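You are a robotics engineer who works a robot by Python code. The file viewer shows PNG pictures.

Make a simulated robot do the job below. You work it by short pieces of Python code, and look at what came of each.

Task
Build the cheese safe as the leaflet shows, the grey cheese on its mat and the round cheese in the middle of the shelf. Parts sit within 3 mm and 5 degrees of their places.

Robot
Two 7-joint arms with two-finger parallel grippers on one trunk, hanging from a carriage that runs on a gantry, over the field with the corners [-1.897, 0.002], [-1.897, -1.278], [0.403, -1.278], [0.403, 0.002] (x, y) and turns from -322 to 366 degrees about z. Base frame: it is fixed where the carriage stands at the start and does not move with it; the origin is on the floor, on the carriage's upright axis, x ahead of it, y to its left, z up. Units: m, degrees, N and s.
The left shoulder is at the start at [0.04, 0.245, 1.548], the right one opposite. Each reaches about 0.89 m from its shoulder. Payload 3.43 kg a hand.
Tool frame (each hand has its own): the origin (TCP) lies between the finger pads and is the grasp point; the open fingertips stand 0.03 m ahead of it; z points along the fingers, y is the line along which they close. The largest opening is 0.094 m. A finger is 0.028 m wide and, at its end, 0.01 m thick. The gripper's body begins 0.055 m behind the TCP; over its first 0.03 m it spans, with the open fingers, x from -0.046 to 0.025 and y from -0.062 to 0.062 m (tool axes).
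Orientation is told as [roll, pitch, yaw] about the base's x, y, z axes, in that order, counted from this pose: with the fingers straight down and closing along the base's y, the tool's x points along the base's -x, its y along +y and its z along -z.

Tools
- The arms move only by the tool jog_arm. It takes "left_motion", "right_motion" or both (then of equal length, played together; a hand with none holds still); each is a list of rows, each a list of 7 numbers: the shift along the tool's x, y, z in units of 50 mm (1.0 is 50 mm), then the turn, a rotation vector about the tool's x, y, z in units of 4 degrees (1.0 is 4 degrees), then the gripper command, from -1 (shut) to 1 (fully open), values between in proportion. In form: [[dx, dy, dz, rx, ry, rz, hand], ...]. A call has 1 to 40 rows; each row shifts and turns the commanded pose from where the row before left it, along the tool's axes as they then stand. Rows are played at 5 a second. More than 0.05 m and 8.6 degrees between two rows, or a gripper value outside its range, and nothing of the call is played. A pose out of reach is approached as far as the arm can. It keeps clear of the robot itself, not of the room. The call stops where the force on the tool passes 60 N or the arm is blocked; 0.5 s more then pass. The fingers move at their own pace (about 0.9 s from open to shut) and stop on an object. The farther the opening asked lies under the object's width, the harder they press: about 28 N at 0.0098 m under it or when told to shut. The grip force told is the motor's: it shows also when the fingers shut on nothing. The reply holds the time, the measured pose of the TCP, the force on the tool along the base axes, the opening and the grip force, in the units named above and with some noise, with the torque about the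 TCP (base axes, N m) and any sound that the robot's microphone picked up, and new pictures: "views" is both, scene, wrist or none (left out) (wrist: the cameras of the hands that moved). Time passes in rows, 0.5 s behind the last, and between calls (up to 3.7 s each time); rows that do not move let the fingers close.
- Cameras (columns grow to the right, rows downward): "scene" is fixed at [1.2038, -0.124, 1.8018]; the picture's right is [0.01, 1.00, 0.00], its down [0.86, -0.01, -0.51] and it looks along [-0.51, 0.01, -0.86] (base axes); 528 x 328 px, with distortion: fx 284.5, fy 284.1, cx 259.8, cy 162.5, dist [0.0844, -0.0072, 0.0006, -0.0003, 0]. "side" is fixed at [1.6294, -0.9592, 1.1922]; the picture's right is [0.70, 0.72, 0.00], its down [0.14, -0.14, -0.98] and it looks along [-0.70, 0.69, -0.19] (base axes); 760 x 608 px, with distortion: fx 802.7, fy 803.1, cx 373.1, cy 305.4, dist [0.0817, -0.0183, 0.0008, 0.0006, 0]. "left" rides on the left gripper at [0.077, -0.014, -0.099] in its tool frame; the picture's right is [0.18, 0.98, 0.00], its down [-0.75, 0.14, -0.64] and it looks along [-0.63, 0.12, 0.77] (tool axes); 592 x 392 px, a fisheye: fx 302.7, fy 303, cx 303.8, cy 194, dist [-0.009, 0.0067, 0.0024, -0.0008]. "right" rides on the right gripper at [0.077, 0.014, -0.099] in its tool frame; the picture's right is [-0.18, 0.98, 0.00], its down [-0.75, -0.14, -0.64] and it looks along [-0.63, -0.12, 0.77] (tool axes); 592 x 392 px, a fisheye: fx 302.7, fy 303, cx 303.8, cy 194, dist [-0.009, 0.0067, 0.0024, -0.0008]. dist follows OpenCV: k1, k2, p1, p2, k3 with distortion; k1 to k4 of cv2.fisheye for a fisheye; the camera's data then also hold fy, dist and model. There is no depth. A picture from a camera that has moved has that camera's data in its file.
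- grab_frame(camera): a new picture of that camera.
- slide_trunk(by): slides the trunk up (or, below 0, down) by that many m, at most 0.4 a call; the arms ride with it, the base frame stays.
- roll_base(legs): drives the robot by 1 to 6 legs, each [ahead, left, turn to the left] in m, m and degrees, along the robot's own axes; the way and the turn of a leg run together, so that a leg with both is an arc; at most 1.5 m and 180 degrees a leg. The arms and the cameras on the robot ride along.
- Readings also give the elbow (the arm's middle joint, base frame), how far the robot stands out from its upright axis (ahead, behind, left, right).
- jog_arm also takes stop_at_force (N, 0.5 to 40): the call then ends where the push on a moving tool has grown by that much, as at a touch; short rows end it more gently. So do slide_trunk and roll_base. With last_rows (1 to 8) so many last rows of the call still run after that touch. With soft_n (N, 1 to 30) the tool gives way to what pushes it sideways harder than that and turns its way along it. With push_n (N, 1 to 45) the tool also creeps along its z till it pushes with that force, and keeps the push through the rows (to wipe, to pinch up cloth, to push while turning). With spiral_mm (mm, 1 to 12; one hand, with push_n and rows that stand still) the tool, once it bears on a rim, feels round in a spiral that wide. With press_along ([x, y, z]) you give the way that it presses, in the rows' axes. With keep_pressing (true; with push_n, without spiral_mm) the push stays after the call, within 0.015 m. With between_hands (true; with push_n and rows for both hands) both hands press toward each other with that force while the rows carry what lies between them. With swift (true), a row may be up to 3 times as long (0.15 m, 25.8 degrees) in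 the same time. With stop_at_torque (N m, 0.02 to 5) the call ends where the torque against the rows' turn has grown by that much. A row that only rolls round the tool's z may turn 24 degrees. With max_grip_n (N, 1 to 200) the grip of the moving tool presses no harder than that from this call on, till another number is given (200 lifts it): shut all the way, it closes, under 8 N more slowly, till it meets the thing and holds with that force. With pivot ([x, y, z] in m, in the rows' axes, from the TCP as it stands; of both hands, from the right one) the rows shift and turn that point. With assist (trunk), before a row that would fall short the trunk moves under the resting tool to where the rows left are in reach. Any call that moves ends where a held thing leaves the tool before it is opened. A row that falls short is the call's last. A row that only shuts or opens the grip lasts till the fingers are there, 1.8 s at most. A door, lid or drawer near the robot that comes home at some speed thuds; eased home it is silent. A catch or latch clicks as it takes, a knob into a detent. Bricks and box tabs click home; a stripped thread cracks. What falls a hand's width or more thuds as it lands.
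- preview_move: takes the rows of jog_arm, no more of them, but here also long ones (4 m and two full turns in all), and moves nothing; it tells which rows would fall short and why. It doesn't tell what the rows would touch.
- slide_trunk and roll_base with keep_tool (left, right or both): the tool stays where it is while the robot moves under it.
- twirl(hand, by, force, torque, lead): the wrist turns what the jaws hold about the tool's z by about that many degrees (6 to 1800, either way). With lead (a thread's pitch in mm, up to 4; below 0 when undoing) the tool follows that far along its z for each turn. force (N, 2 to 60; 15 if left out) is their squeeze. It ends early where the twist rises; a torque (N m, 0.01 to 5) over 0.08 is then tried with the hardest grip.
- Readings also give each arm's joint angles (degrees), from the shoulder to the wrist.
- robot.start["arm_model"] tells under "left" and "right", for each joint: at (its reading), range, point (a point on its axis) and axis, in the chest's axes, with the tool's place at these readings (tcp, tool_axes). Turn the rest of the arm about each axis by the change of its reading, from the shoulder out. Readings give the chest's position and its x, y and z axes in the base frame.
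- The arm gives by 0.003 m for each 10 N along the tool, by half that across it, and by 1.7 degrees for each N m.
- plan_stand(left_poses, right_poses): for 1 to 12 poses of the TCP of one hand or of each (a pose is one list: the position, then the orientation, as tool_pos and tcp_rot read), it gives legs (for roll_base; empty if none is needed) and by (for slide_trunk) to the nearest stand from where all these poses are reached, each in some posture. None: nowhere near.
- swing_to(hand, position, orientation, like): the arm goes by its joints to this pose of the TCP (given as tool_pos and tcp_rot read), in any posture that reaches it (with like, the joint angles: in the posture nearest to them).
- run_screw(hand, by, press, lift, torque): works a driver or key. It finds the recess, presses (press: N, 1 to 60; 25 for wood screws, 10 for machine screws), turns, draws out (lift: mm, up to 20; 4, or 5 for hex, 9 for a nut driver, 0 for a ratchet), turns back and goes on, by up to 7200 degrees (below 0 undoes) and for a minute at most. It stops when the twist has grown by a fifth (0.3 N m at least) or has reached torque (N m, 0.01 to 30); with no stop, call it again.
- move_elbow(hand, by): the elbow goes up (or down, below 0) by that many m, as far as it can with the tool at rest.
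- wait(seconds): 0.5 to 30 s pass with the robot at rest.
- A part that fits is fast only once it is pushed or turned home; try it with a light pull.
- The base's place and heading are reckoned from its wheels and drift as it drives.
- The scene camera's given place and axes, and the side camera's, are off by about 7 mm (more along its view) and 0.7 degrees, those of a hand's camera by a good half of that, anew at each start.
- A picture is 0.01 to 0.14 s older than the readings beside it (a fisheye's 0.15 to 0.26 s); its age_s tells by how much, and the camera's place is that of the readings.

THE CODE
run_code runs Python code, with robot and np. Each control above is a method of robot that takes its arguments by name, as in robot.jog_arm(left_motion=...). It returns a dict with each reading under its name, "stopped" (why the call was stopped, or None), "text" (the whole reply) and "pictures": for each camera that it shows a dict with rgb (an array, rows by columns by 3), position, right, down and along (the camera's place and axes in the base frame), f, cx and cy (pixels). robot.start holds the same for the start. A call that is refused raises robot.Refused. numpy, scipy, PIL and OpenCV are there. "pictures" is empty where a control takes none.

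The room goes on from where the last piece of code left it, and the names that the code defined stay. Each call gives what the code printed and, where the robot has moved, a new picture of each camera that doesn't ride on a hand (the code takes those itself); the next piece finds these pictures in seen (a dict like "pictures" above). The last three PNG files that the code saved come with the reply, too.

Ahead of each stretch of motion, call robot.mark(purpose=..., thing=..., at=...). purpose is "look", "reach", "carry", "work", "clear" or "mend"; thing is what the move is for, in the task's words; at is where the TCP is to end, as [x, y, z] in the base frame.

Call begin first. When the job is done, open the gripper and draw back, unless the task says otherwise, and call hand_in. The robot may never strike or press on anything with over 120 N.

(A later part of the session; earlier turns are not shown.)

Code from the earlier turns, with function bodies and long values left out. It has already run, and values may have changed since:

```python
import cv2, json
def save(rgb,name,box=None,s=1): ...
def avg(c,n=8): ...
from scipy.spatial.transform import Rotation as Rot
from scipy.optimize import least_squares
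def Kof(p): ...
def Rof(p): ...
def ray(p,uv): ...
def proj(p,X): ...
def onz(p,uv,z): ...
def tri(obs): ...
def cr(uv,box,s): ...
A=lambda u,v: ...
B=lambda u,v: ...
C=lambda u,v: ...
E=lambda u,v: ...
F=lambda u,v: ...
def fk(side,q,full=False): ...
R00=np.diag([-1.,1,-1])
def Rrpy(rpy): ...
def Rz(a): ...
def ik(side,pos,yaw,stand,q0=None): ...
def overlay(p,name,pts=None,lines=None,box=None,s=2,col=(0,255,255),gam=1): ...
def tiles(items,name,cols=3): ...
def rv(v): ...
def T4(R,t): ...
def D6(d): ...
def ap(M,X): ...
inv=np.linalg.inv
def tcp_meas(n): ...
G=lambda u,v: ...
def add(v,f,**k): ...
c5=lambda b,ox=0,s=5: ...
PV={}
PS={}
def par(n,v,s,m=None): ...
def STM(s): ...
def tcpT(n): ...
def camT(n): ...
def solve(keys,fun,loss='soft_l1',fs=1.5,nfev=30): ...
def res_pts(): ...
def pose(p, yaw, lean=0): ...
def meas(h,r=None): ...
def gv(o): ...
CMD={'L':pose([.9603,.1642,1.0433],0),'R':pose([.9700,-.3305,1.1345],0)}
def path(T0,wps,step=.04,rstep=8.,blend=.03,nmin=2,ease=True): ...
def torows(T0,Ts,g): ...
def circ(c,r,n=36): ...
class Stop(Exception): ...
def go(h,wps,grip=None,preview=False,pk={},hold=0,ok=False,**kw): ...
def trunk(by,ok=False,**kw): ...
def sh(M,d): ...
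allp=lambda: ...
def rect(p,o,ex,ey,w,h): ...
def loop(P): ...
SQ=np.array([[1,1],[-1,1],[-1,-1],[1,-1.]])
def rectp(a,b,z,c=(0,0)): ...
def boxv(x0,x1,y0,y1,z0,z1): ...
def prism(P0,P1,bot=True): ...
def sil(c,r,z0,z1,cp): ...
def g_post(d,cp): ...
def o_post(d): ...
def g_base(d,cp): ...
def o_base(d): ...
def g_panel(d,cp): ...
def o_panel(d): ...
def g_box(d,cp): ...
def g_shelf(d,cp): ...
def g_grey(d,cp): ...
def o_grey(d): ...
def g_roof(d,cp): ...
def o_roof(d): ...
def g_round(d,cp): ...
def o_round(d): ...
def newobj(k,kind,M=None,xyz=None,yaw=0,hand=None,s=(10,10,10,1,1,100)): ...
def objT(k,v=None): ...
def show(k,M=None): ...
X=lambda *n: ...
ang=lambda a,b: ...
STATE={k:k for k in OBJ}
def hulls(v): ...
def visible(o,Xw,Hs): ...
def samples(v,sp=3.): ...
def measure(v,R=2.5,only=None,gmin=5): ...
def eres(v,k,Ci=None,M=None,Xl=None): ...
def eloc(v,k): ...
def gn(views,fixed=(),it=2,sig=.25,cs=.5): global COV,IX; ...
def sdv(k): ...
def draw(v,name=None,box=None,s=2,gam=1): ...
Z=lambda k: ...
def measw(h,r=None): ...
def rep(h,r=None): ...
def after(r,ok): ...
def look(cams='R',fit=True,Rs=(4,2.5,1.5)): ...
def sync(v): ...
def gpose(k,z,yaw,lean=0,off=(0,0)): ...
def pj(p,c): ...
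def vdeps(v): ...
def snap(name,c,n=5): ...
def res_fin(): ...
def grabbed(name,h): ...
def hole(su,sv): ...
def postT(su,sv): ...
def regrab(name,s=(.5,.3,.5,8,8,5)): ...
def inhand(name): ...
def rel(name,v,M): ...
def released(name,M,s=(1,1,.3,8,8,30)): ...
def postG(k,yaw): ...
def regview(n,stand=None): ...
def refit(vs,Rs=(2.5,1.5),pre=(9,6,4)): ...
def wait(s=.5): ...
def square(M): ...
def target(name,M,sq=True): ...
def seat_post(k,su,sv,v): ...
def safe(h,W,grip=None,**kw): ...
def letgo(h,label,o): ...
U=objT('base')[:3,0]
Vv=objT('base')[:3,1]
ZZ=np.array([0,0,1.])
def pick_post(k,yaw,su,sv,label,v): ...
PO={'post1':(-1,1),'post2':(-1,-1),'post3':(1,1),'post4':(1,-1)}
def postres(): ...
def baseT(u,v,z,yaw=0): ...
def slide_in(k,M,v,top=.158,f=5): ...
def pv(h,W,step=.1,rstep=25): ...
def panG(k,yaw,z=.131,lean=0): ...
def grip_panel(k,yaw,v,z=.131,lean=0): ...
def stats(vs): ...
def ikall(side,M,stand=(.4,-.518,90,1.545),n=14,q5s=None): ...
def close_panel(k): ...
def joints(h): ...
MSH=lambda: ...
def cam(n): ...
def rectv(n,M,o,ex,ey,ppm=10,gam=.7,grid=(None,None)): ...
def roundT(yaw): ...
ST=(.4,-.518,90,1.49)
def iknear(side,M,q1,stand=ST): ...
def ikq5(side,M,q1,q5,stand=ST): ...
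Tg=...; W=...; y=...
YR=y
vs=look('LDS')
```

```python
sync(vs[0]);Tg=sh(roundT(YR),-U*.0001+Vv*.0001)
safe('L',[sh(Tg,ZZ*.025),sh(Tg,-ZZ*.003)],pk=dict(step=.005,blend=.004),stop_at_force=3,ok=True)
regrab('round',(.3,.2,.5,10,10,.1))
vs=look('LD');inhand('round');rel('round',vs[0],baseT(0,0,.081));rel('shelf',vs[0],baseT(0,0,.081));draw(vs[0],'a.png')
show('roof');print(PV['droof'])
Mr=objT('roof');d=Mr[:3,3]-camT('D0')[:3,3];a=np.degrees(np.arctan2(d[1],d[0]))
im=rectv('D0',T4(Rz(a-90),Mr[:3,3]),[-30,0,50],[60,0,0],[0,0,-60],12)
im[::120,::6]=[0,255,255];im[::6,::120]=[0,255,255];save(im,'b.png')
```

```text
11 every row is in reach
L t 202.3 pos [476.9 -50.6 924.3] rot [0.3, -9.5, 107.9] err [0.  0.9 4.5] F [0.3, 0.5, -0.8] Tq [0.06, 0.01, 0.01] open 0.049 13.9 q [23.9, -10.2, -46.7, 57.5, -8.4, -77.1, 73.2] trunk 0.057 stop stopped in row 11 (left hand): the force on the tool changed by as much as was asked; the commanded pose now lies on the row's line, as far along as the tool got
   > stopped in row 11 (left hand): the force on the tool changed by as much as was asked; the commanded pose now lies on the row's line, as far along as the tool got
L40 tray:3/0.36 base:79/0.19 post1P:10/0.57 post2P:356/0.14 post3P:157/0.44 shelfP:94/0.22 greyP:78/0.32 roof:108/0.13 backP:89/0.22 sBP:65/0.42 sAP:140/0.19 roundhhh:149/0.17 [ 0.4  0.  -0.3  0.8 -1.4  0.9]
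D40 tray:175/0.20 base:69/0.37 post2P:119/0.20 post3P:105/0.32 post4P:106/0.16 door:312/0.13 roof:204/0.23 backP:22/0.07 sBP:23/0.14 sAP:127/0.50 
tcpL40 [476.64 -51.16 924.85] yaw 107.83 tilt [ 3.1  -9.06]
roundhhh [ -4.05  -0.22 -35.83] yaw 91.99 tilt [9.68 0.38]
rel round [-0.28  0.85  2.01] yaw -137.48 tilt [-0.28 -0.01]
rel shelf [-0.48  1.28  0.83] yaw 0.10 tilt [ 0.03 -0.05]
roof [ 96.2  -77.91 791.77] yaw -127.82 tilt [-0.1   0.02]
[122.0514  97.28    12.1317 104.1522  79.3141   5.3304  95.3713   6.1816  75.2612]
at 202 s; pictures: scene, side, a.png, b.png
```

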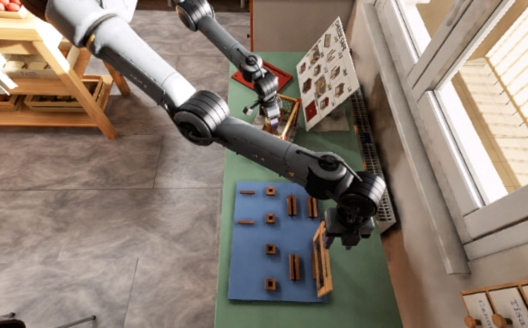

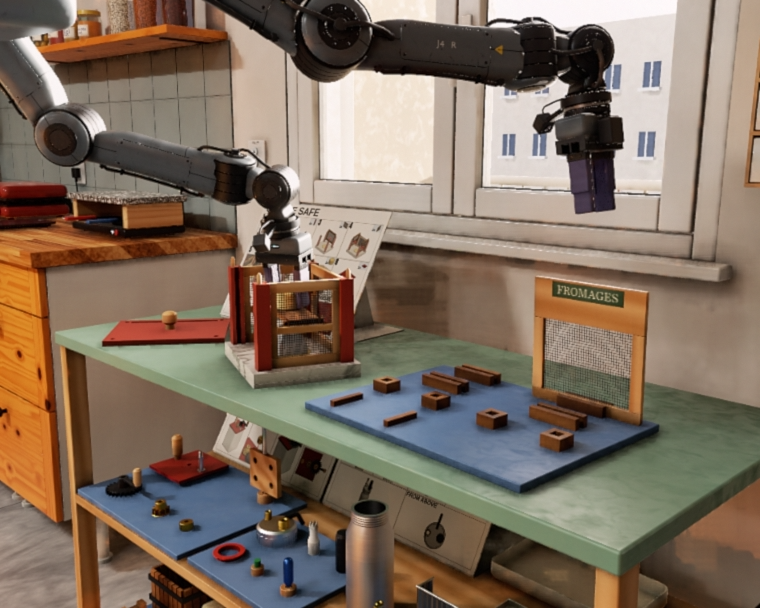

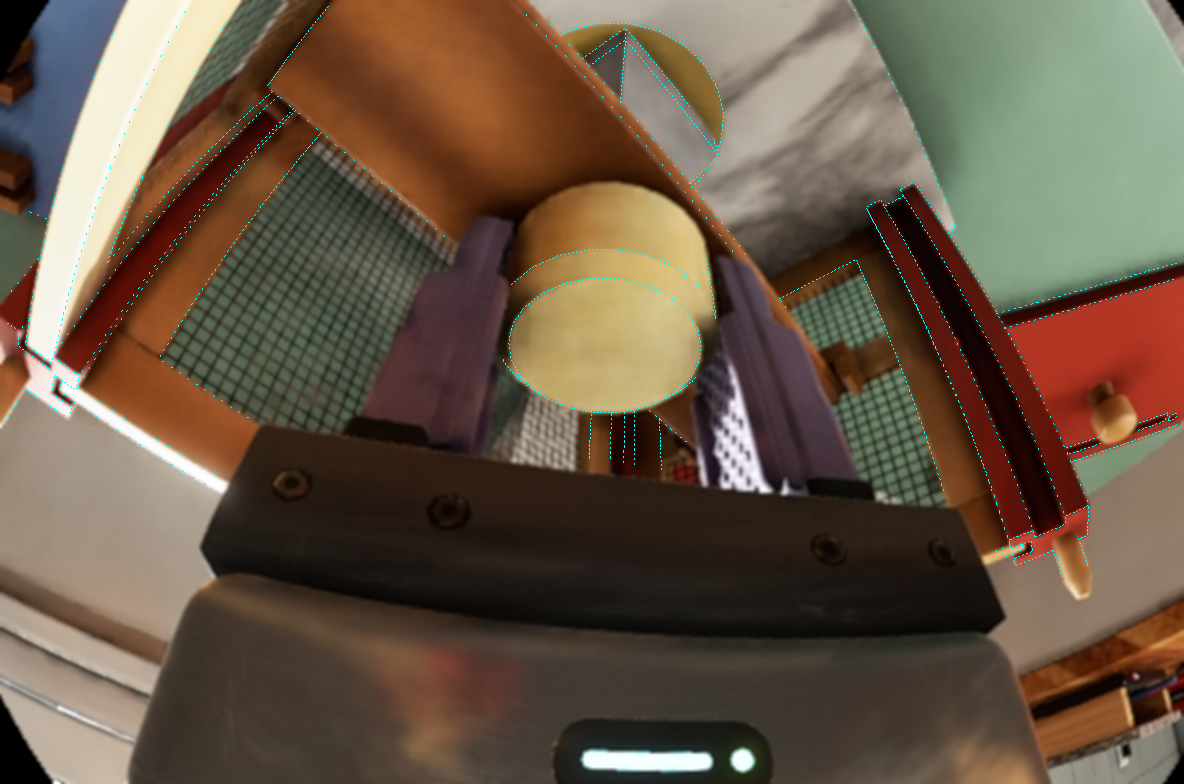

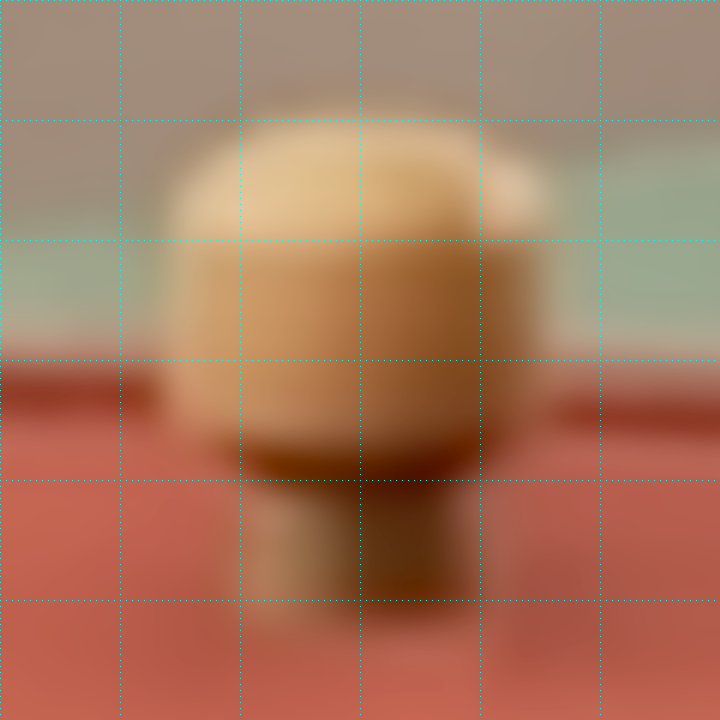

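```python
sync(vs[0]);Mg=objT(STATE['round'],vs[0]);letgo('L','round cheese',.068);released('round',T4(Rz(0),Mg[:3,3]),(1,1,.6,2,2,.1))
MRF=lambda:baseT(0,0,.1635)
for y1,ln in[(100,10),(115,10),(130,10),(157.3,0),(157.3,10),(130,0),(67.3,0)]:
    Gp=gpose('roof',.04,y1-105.1,ln);Tg=pose(ap(MRF(),[0,0,.04]),y1,ln)
    print(y1,ln);pv('L',[sh(CMD['L'],ZZ*.045),sh(CMD['L'],ZZ*.108-U*.04),sh(CMD['L'],ZZ*.11-U*.17),sh(Gp,ZZ*.08),Gp,sh(Gp,ZZ*.1),sh(Tg,ZZ*.045+[-.28,0,0]),sh(Tg,ZZ*.04),Tg],.05,14)
```

```text
L t 202.8 pos [476.7 -50.6 924.2] rot [0.3, -9.6, 107.9] err [ 0.1  0.6 -0.7] F [0.6, -0.9, 0.4] Tq [0.0, 0.01, 0.01] open 0.0678 0.0 q [23.9, -10.1, -46.7, 57.5, -8.4, -77.1, 73.1] trunk 0.057 stop None
   > left_mean force: [0.08, 0.07, 0.34]
   > right_mean force: [0.16, 0.0, 0.1]
100 10
1 3 6 15 17 19 27 33 34 every row is in reach
115 10
1 3 6 13 15 17 25 31 32 every row is in reach
130 10
1 3 6 12 14 16 24 30 31 left hand would fall short: row 30 (row 30: the arm would meet the robot's body; short by 0.007 m and 0.0 degrees; another posture of the arm reaches the last pose; with assist the robot looks for a place from which the rows are in reach)
157.3 0
1 3 6 12 14 16 24 30 31 left hand would fall short: row 28, 30, 31 (row 28: the arm would meet the robot's body; short by 0.009 m and 0.0 degrees; another posture of the arm reaches the last pose; with assist the robot looks for a place from which the rows are in reach)
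157.3 10
1 3 6 12 14 16 24 30 31 left hand would fall short: row 30, 31 (row 30: the arm would meet the robot's body; short by 0.017 m and 0.0 degrees; the last pose is in reach with the trunk moved by -0.05 m; with assist the robot looks for a place from which the rows are in reach)
130 0
1 3 6 12 14 16 24 30 31 left hand would fall short: row 28, 30, 31 (row 28: the arm would meet the robot's body; short by 0.035 m and 0.0 degrees; another posture of the arm reaches the last pose; with assist the robot looks for a place from which the rows are in reach)
67.3 0
1 3 6 17 19 21 29 35 36 every row is in reach
at 203 s; pictures: scene, side
```

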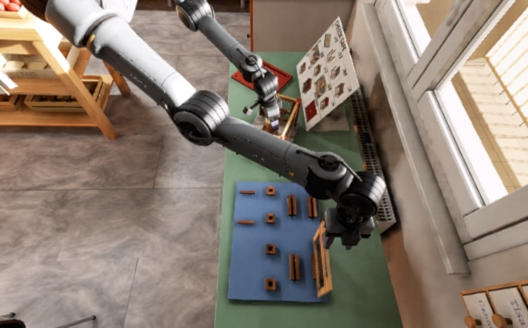

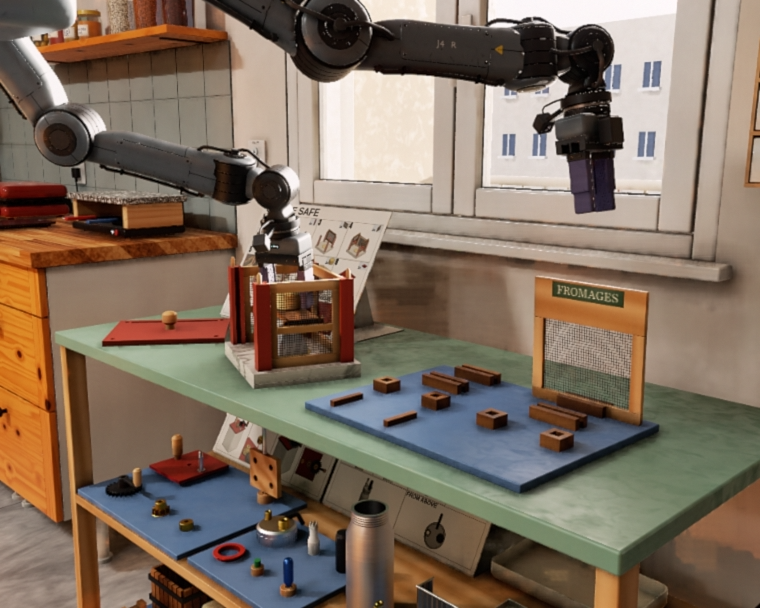

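```python
YP=0.;Gp=gpose('roof',.04,YP,10,off=(0,0));Gp=sh(Gp,Rz(YP)@[-.0027,0,0])
robot.mark(purpose='reach',thing='roof',at=list(Gp[:3,3]))
safe('L',[sh(CMD['L'],ZZ*.05),sh(CMD['L'],ZZ*.11-U*.04),pose((CMD['L'][:3,3]+ZZ*.115-U*.17),85,10),sh(Gp,ZZ*.09),sh(Gp,ZZ*.04)],pk=dict(step=.036,blend=.02));wait()
vs=look('LDS');show('roof');print(PV['droof']);rel('round',vs[0],baseT(0,0,.081));rel('shelf',vs[0],baseT(0,0,.081))
draw(vs[0],'a.png');draw(vs[2],'b.png',(230,80,310,175),10)
```

```text
21 every row is in reach
L t 207.5 pos [ 93.3 -80.1 871.4] rot [-0.3, -10.1, 0.2] err [-0.1 -2.2 -0.4] F [-0.2, 0.6, -0.6] Tq [0.01, 0.03, -0.01] open 0.0678 0.1 q [9.9, 8.7, 15.2, 65.3, -58.7, -72.0, -49.4] trunk 0.057 stop None
L41 roof:242/0.07 [ 0.6  0.2 -1.1  0.6 -0.3 -0.1]
D41 tray:175/0.21 base:68/0.41 post1P:27/0.32 post2P:136/0.15 post3P:105/0.28 post4P:109/0.14 door:312/0.13 roof:205/0.22 backP:28/0.13 sBP:78/0.31 sAP:126/0.53 
S41 tray:78/0.09 post1P:33/0.40 post2P:30/0.63 door:68/0.13 shelfP:10/0.35 roof:78/0.28 backP:30/0.30 sBP:38/0.32 
tcpL41 [ 92.74 -80.37 872.63] yaw 0.42 tilt [-9.61  0.23]
roof [ 96.29 -77.97 791.76] yaw -127.82 tilt [-0.09  0.01]
[122.0253  97.2144  12.1333 104.1709  79.2905   5.3692  95.1089   6.0651  75.2847]
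rel round [-0.29  0.85  2.02] yaw 22.70 tilt [-0.05  0.03]
rel shelf [-0.5   1.25  0.92] yaw 0.12 tilt [ 0.07 -0.04]
at 208 s; pictures: scene, side, a.png, b.png
```

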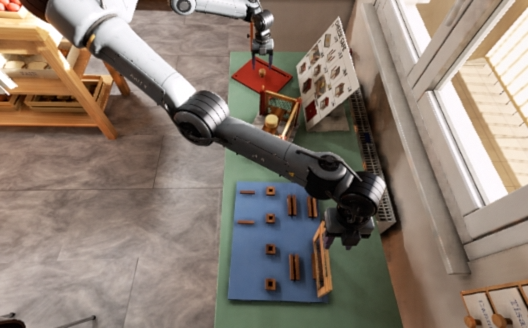

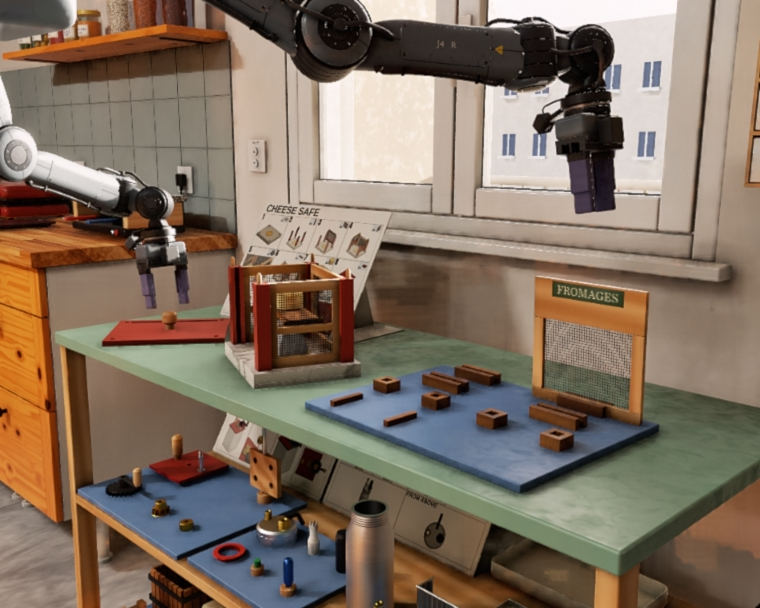

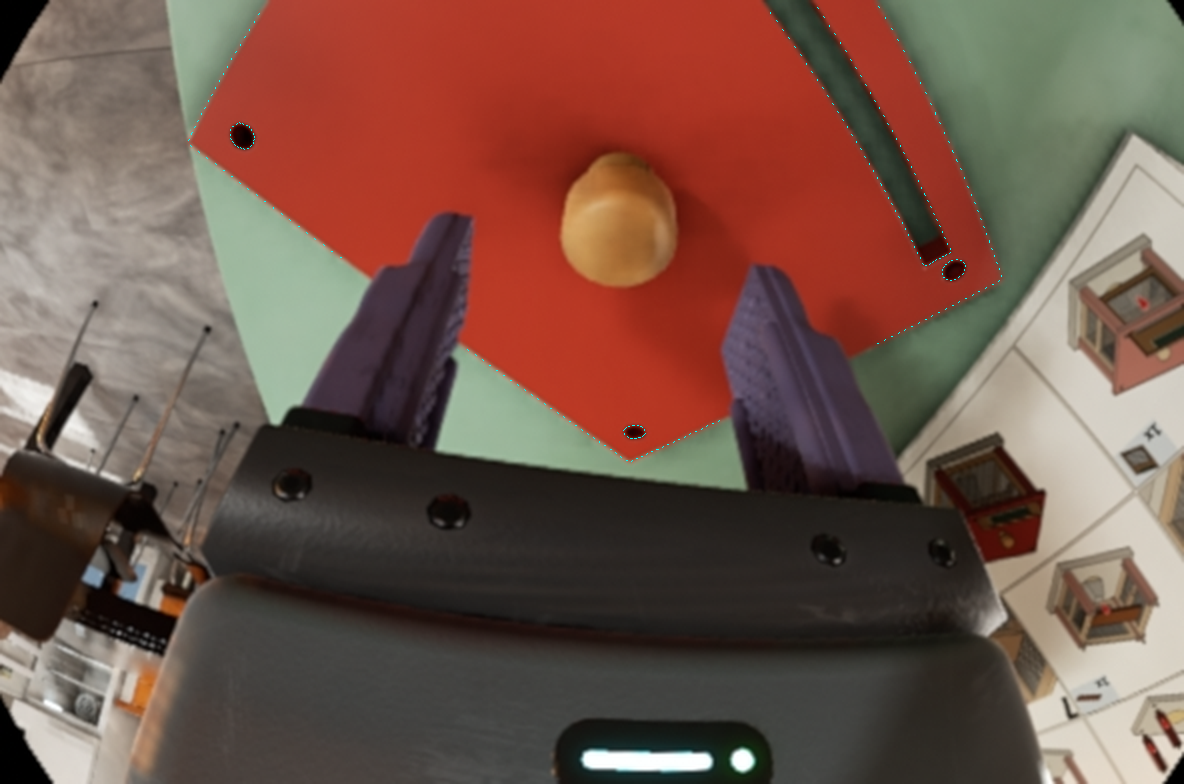

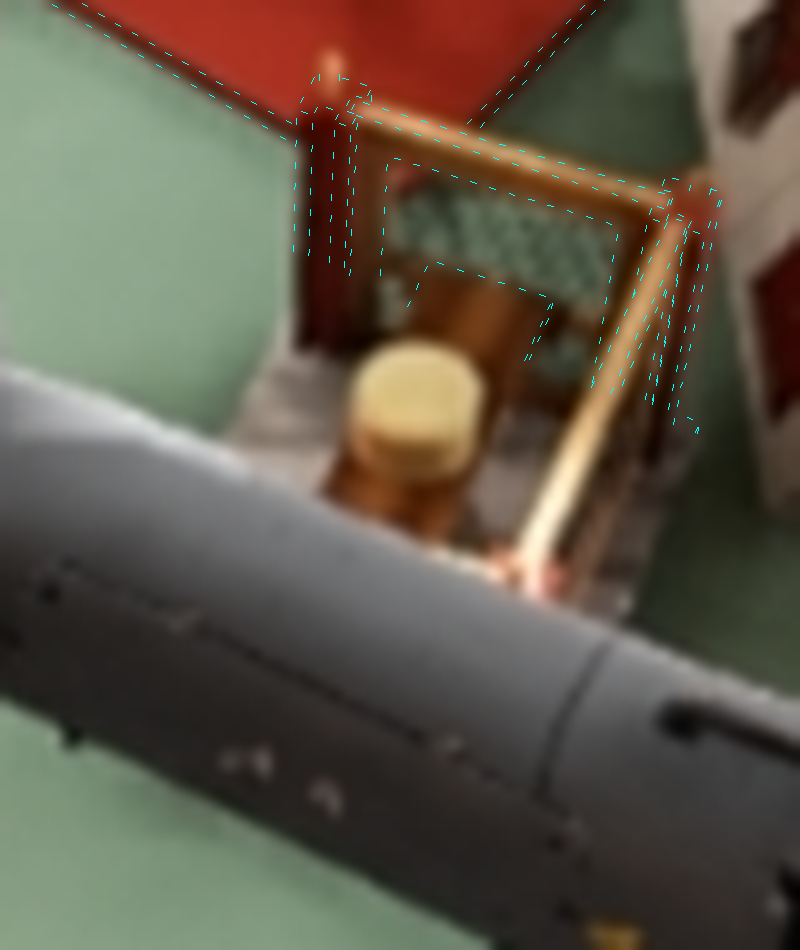

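```python
Bm=objT('base')
im=rectv('S41',Bm,[-50,50,115],[100,0,0],[0,-100,0],7,1)
cv2.circle(im,(350,350),21*7,(0,255,255));cv2.drawMarker(im,(350,350),(0,0,255));save(im,'b.png')
sync(vs[0]);Gp=sh(gpose('roof',.04,YP,10),Rz(YP)@[-.0027,0.0002,0])
safe('L',Gp,gv(.056),pk=dict(step=.015))
go('L',CMD['L'],-1,pk=dict(nmin=1),max_grip_n=200)
grabbed('roof','L');PS['roofh'][:]=[2,2,2,8,8,20]
vs=look('LD');inhand('roof');sync(vs[0]);draw(vs[0],'a.png')
Tg=target('roof',MRF(),False);show('tg',Tg@T4(R00,[0,0,0]))
W=[sh(CMD['L'],ZZ*.08),sh(Tg,ZZ*.05+[-.32,-.01,0]),sh(Tg,ZZ*.045-U*.03),sh(Tg,ZZ*.033)]
go('L',W,pk=dict(step=.028,rstep=7,blend=.025),preview=True);go('L',W+[Tg],pk=dict(step=.028,rstep=7,blend=.025),preview=True)
```

```text
4 every row is in reach
L t 209.1 pos [ 95.6 -76.2 830.1] rot [-0.1, -10.1, 0.3] err [ 2.1  1.6 -1.7] F [0.2, 0.7, 0.4] Tq [-0.03, 0.01, -0.01] open 0.0578 0.1 q [11.8, 11.7, 7.2, 56.1, -48.3, -63.0, -54.8] trunk 0.057 stop None
L t 210.1 pos [ 95.4 -76.2 830.1] rot [-0.1, -10.2, -0.1] err [ 1.9  1.6 -1.7] F [0.9, -0.1, 0.2] Tq [0.05, 0.01, -0.03] open 0.031 27.8 q [11.8, 11.8, 7.1, 56.0, -48.4, -62.9, -55.0] trunk 0.057 stop None
   > left_mean force: [-0.03, -0.2, 0.14]
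   > right_mean force: [0.02, 0.25, 0.04]
L42 roofh:218/0.08 [ 0.4 -0.7 -1.   1.4 -0.8  0.1]
D42 tray:175/0.21 base:68/0.37 post1P:27/0.32 post2P:136/0.15 post3P:105/0.28 post4P:109/0.16 door:312/0.13 roofh:190/0.16 backP:28/0.14 sBP:77/0.32 sAP:126/0.52 
tcpL42 [ 94.69 -77.53 831.43] yaw -0.04 tilt [-10.11   0.21]
roofh [ -5.21  -0.18 -39.56] yaw -127.37 tilt [ 9.93 -0.09]
tg [ 476.38  -51.96 1009.18] yaw 105.09 tilt [ 2.54 -9.66]
32 every row is in reach
33 every row is in reach
at 210 s; pictures: scene, side, b.png, a.png
```

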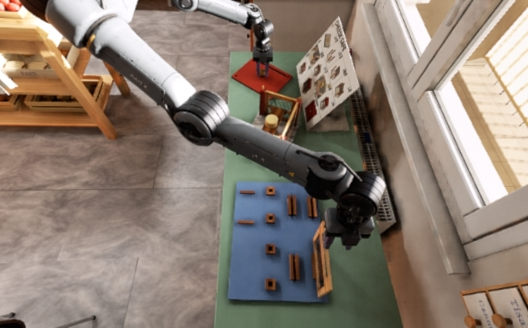

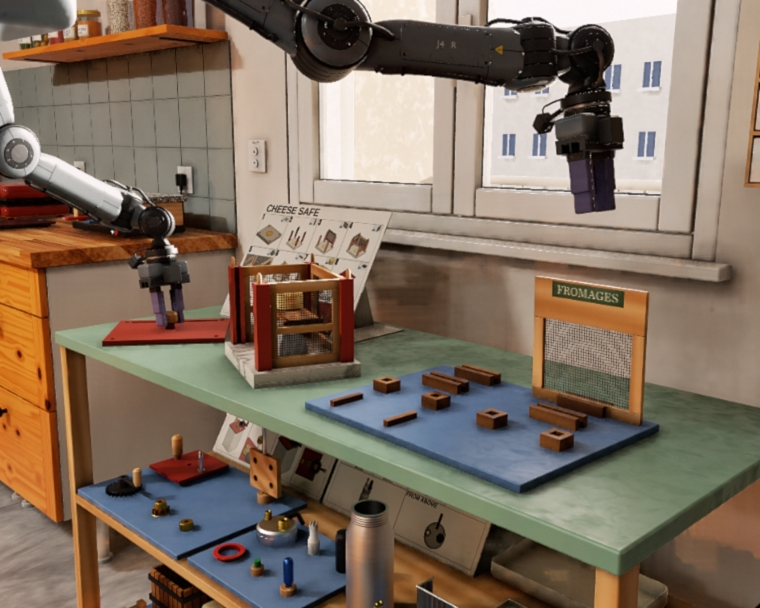

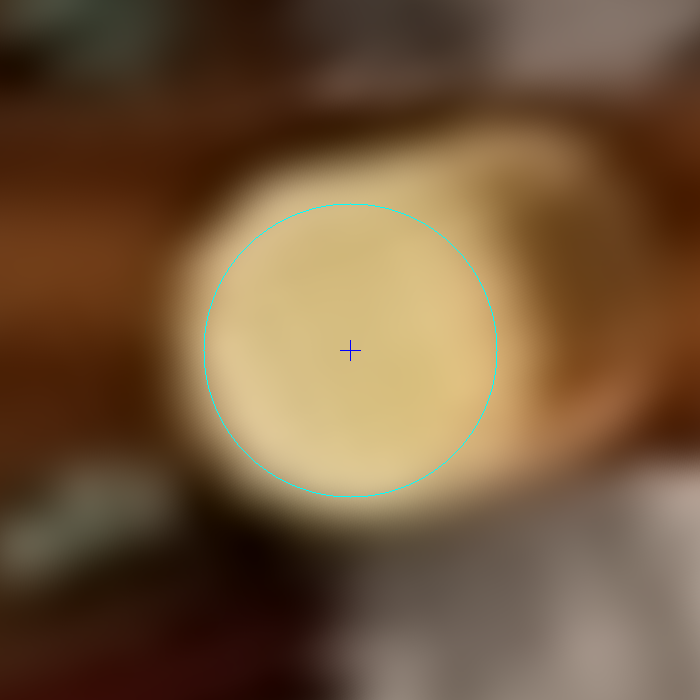

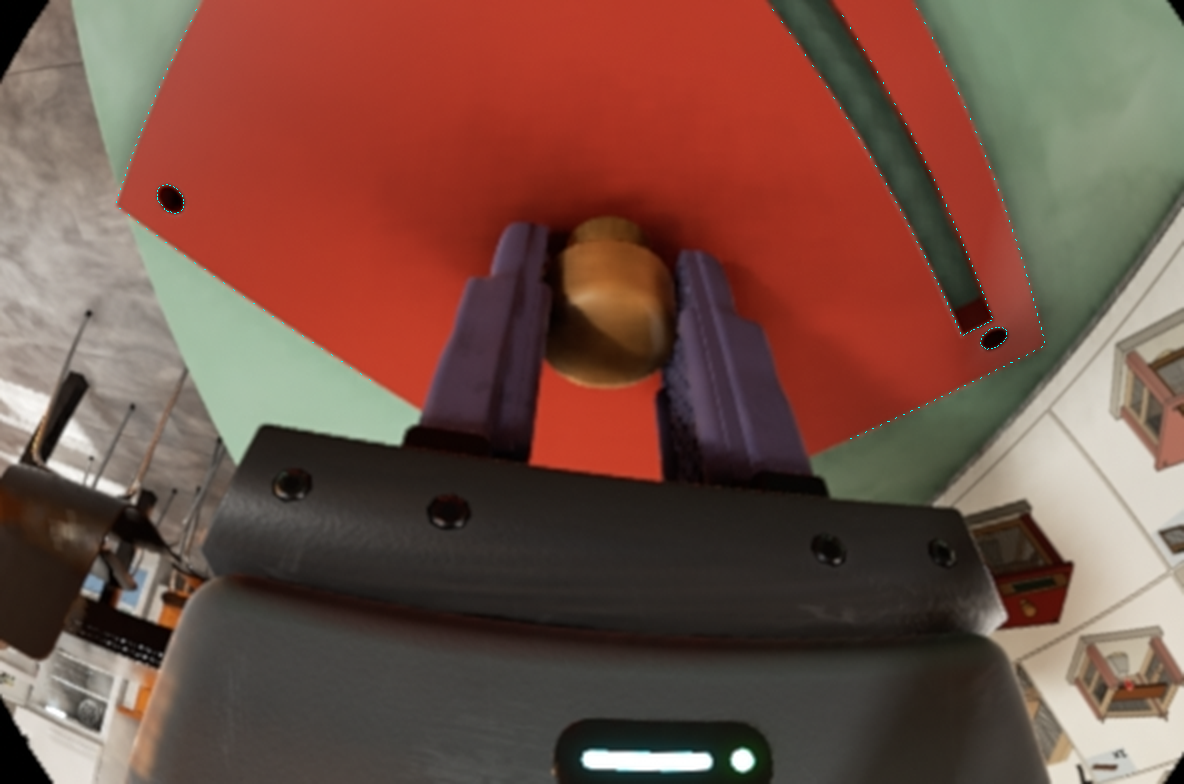

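```python
robot.mark(purpose='carry',thing='roof',at=list(Tg[:3,3]))
go('L',W,pk=dict(step=.028,rstep=7,blend=.025));wait()
regrab('roof',(.7,.5,.7,12,12,12))
vs=look('LDS');inhand('roof');rel('roof',vs[0],MRF());print(sdv('v'+vs[0]))
for k in PO: rel(k,vs[0],baseT(PO[k][0]*.1,PO[k][1]*.075,0))
draw(vs[0],'a.png');draw(vs[1],'b.png',(205,200,385,330),8);draw(vs[2],'c.png',(230,70,310,150),10)
```

```text
L t 216.9 pos [ 476.1  -50.6 1042.5] rot [0.0, -10.3, 104.9] err [-0.3  1.4  0.3] F [0.7, -0.4, -3.2] Tq [-0.01, 0.01, -0.04] open 0.031 28.0 q [21.4, -9.5, -41.4, 79.2, -13.4, -96.0, 70.3] trunk 0.057 stop None
L43 tray:17/0.08 roofhh:219/0.21 [-0.4 -0.6  0.1 -0.7 -0.1  1.8]
D43 tray:175/0.22 base:68/0.39 post1P:18/0.46 post2P:138/0.17 post3P:102/0.28 post4P:107/0.18 door:312/0.13 roofhh:176/0.15 backP:27/0.16 sBP:80/0.24 sAP:125/0.52 
S43 tray:78/0.08 post1P:9/0.20 door:68/0.13 roofhh:35/0.36 
tcpL43 [ 475.81  -51.04 1043.21] yaw 104.75 tilt [ 2.53 -9.78]
roofhh [ -4.93  -0.06 -39.54] yaw -127.36 tilt [10.17 -0.03]
rel roof [-1.24  0.86 34.11] yaw -0.35 tilt [-0.1   0.07]
[0.74 0.64 0.41 2.33 2.37 2.35]
rel post1 [-0.51  0.1   0.06] yaw 90.86 tilt [0.01 0.11]
rel post2 [-0.32 -0.27  0.03] yaw -179.93 tilt [ 0.03 -0.06]
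rel post3 [-0.22  0.4   0.07] yaw 0.69 tilt [-0.03  0.02]
rel post4 [-0.3  0.3  0.3] yaw -91.01 tilt [-0.05  0.09]
at 217 s; pictures: scene, side, a.png, b.png, c.png
```

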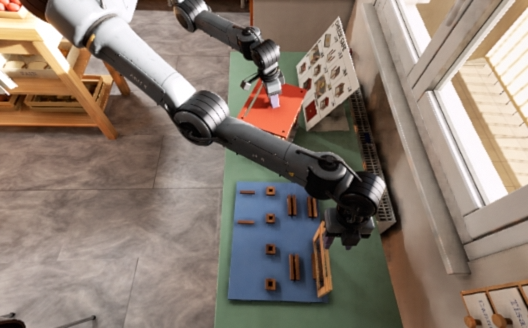

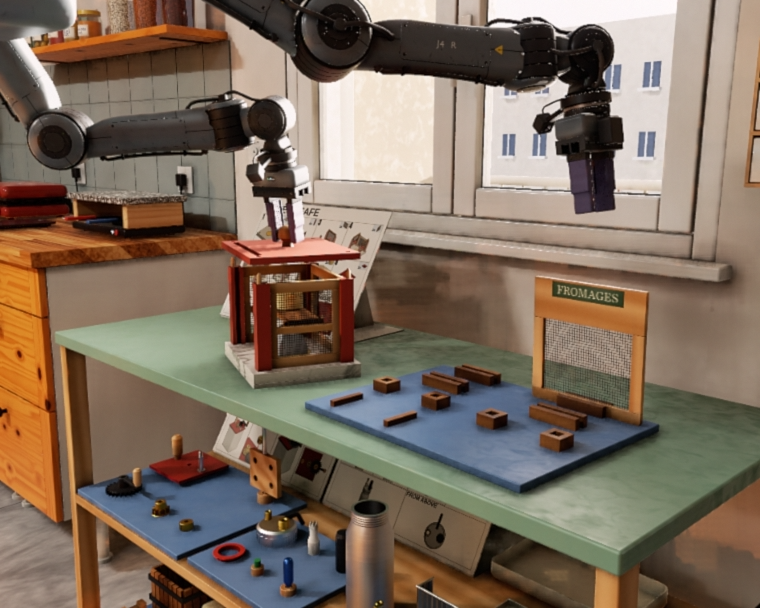

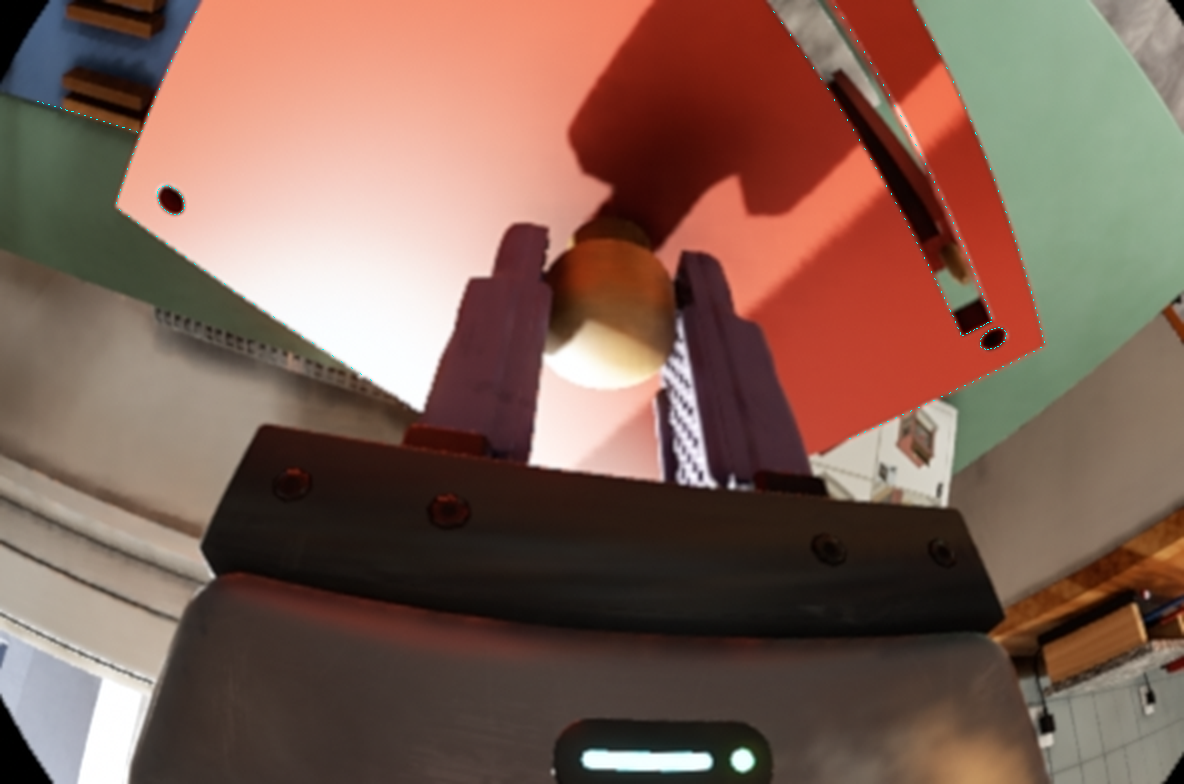

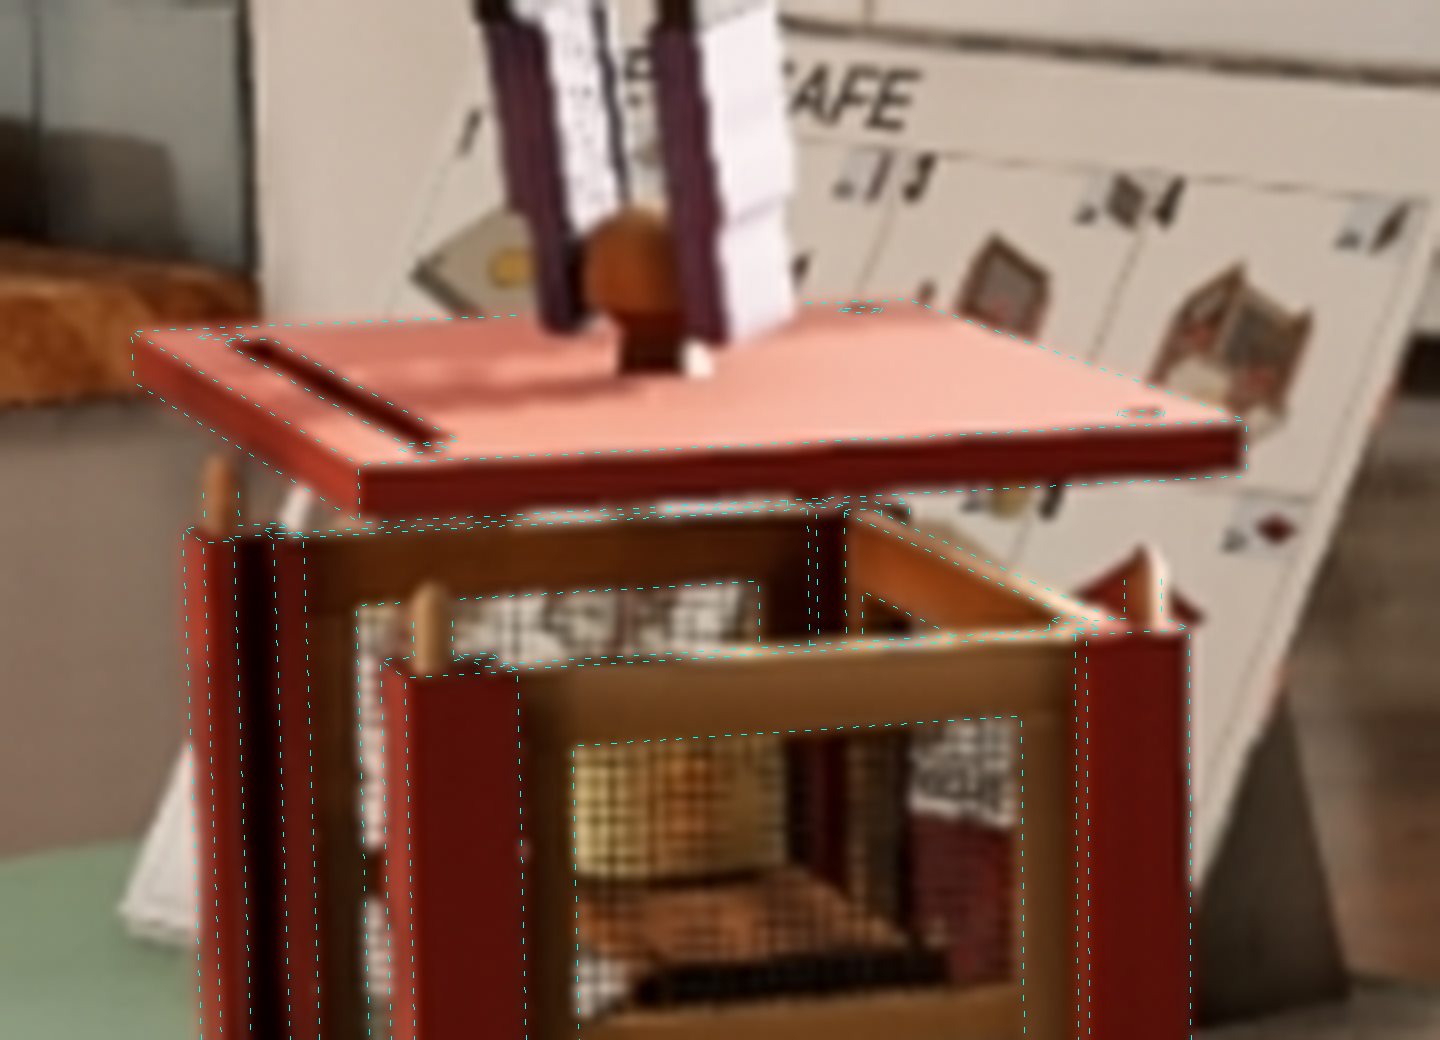

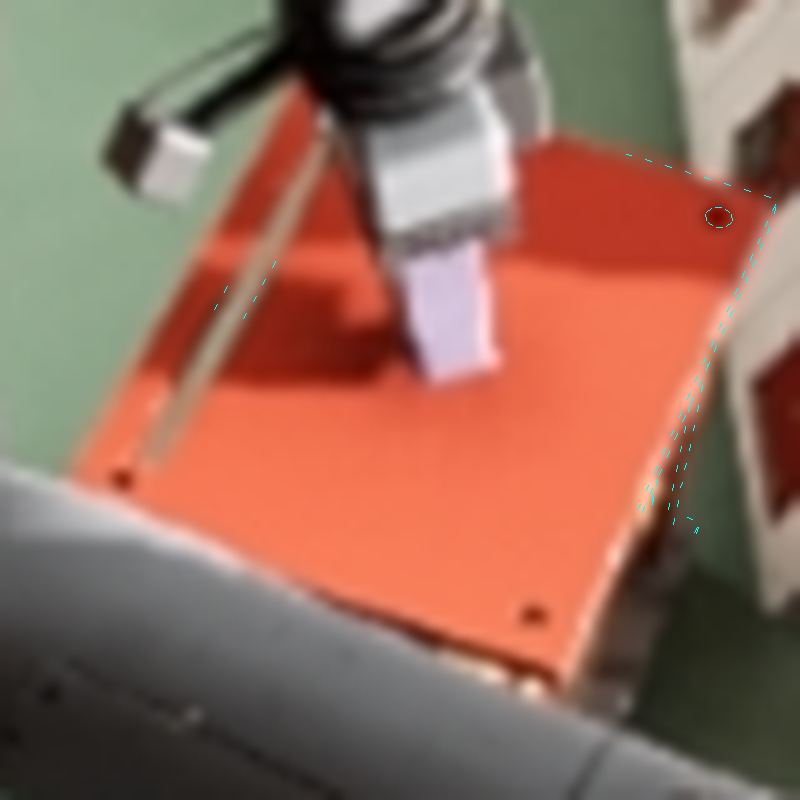

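```python
Mp=objT('post2P');pts=np.r_[ap(Mp,circ([.004,.004,.171],.002,8)),ap(Mp,[[12e-3,12e-3,0],[-.012,.012,0],[-.012,.0047,0],[-.012,.012,.1515],[-.012,.0047,.1515]])]
overlay(cam('L43'),'a.png',pts,box=(400,20,510,180),s=7,gam=.6)
im=rectv('S43',objT('base'),[-130,105,197.6],[260,0,0],[0,-210,0],5,1)
for s in SQ: cv2.circle(im,(int((130+s[0]*104)*5),int((105-s[1]*79)*5)),25,(0,255,255))
save(im,'b.png')
```

```text
at 217 s; pictures: a.png, b.png
```

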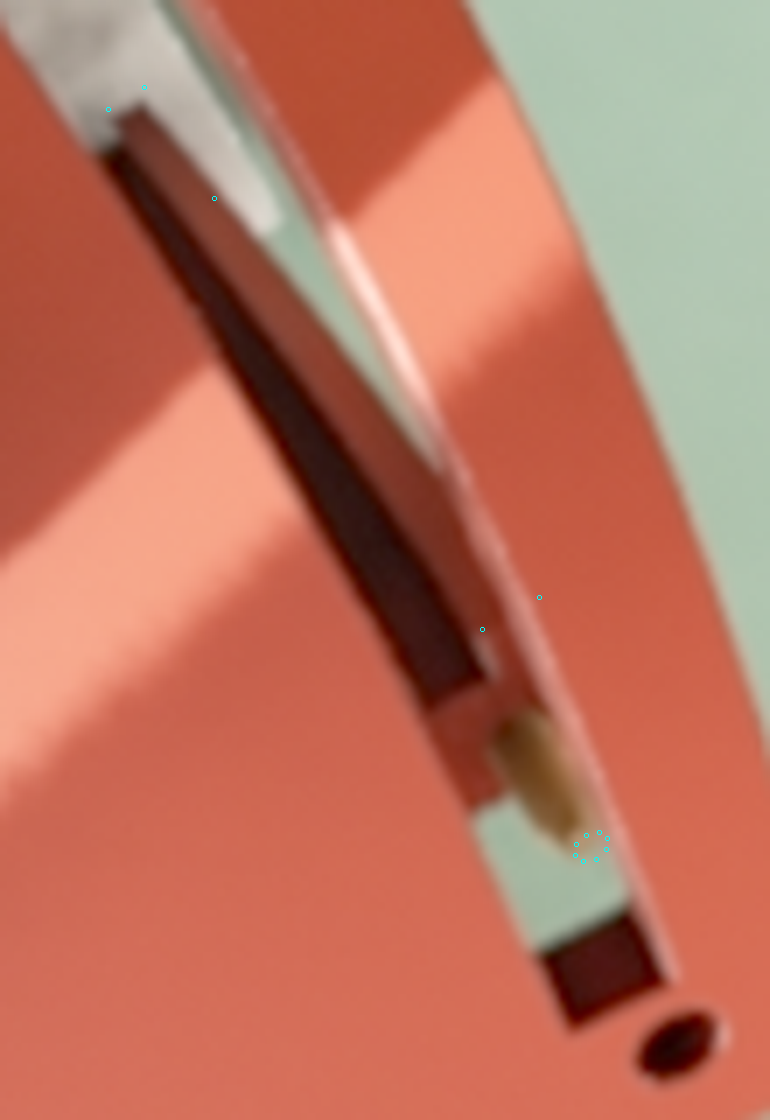

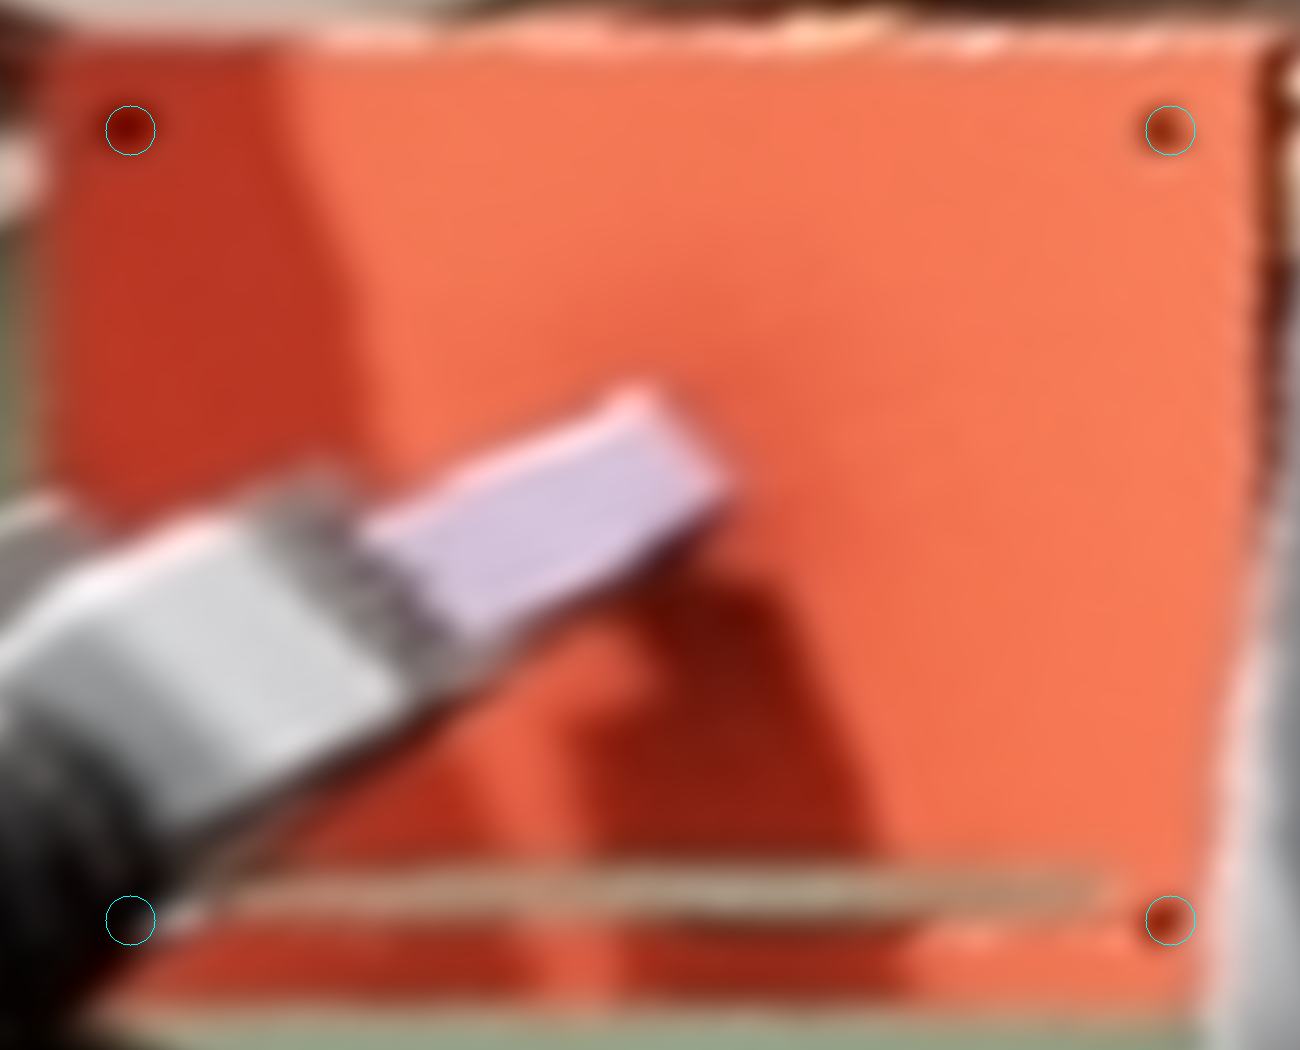

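```python
sync(vs[0]);Tg=target('roof',baseT(-.0003,.0004,.1635),False)
safe('L',[sh(Tg,ZZ*.025),sh(Tg,-ZZ*.004)],pk=dict(step=.004,blend=.003),stop_at_force=8,ok=True)
regrab('roof',(.7,.5,1,25,12,12))
vs=look('LDS');inhand('roof');rel('roof',vs[0],MRF())
draw(vs[0],'a.png');draw(vs[1],'b.png',(205,200,385,330),8)
```

```text
12 every row is in reach
L t 220.5 pos [ 476.1  -52.2 1008.3] rot [-0.1, -10.1, 105.3] err [-0.4 -0.4  3.2] F [0.2, 0.3, -2.5] Tq [0.01, 0.03, 0.02] open 0.031 28.3 q [21.5, -8.8, -43.3, 74.4, -12.1, -90.7, 71.1] trunk 0.057 stop stopped in row 12 (left hand): the force on the tool changed by as much as was asked; the commanded pose now lies on the row's line, as far along as the tool got
   > stopped in row 12 (left hand): the force on the tool changed by as much as was asked; the commanded pose now lies on the row's line, as far along as the tool got
L44 tray:15/0.13 roofhhh:210/0.16 [-0.2 -0.3  0.3 -1.2  3.3  1.9]
D44 tray:175/0.22 base:69/0.39 post2P:112/0.20 post3P:86/0.20 post4P:91/0.11 door:312/0.13 roofhhh:168/0.19 sBP:15/0.15 sAP:73/0.46 
S44 tray:78/0.09 post1P:4/0.94 door:68/0.12 roofhhh:26/0.18 
tcpL44 [ 476.48  -52.09 1008.56] yaw 105.23 tilt [ 2.63 -9.59]
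roofhhh [ -4.94  -0.06 -39.61] yaw -127.38 tilt [10.19 -0.07]
rel roof [-0.16 -0.   -0.61] yaw 0.12 tilt [-0.14  0.29]
at 220 s; pictures: scene, side, a.png, b.png
```

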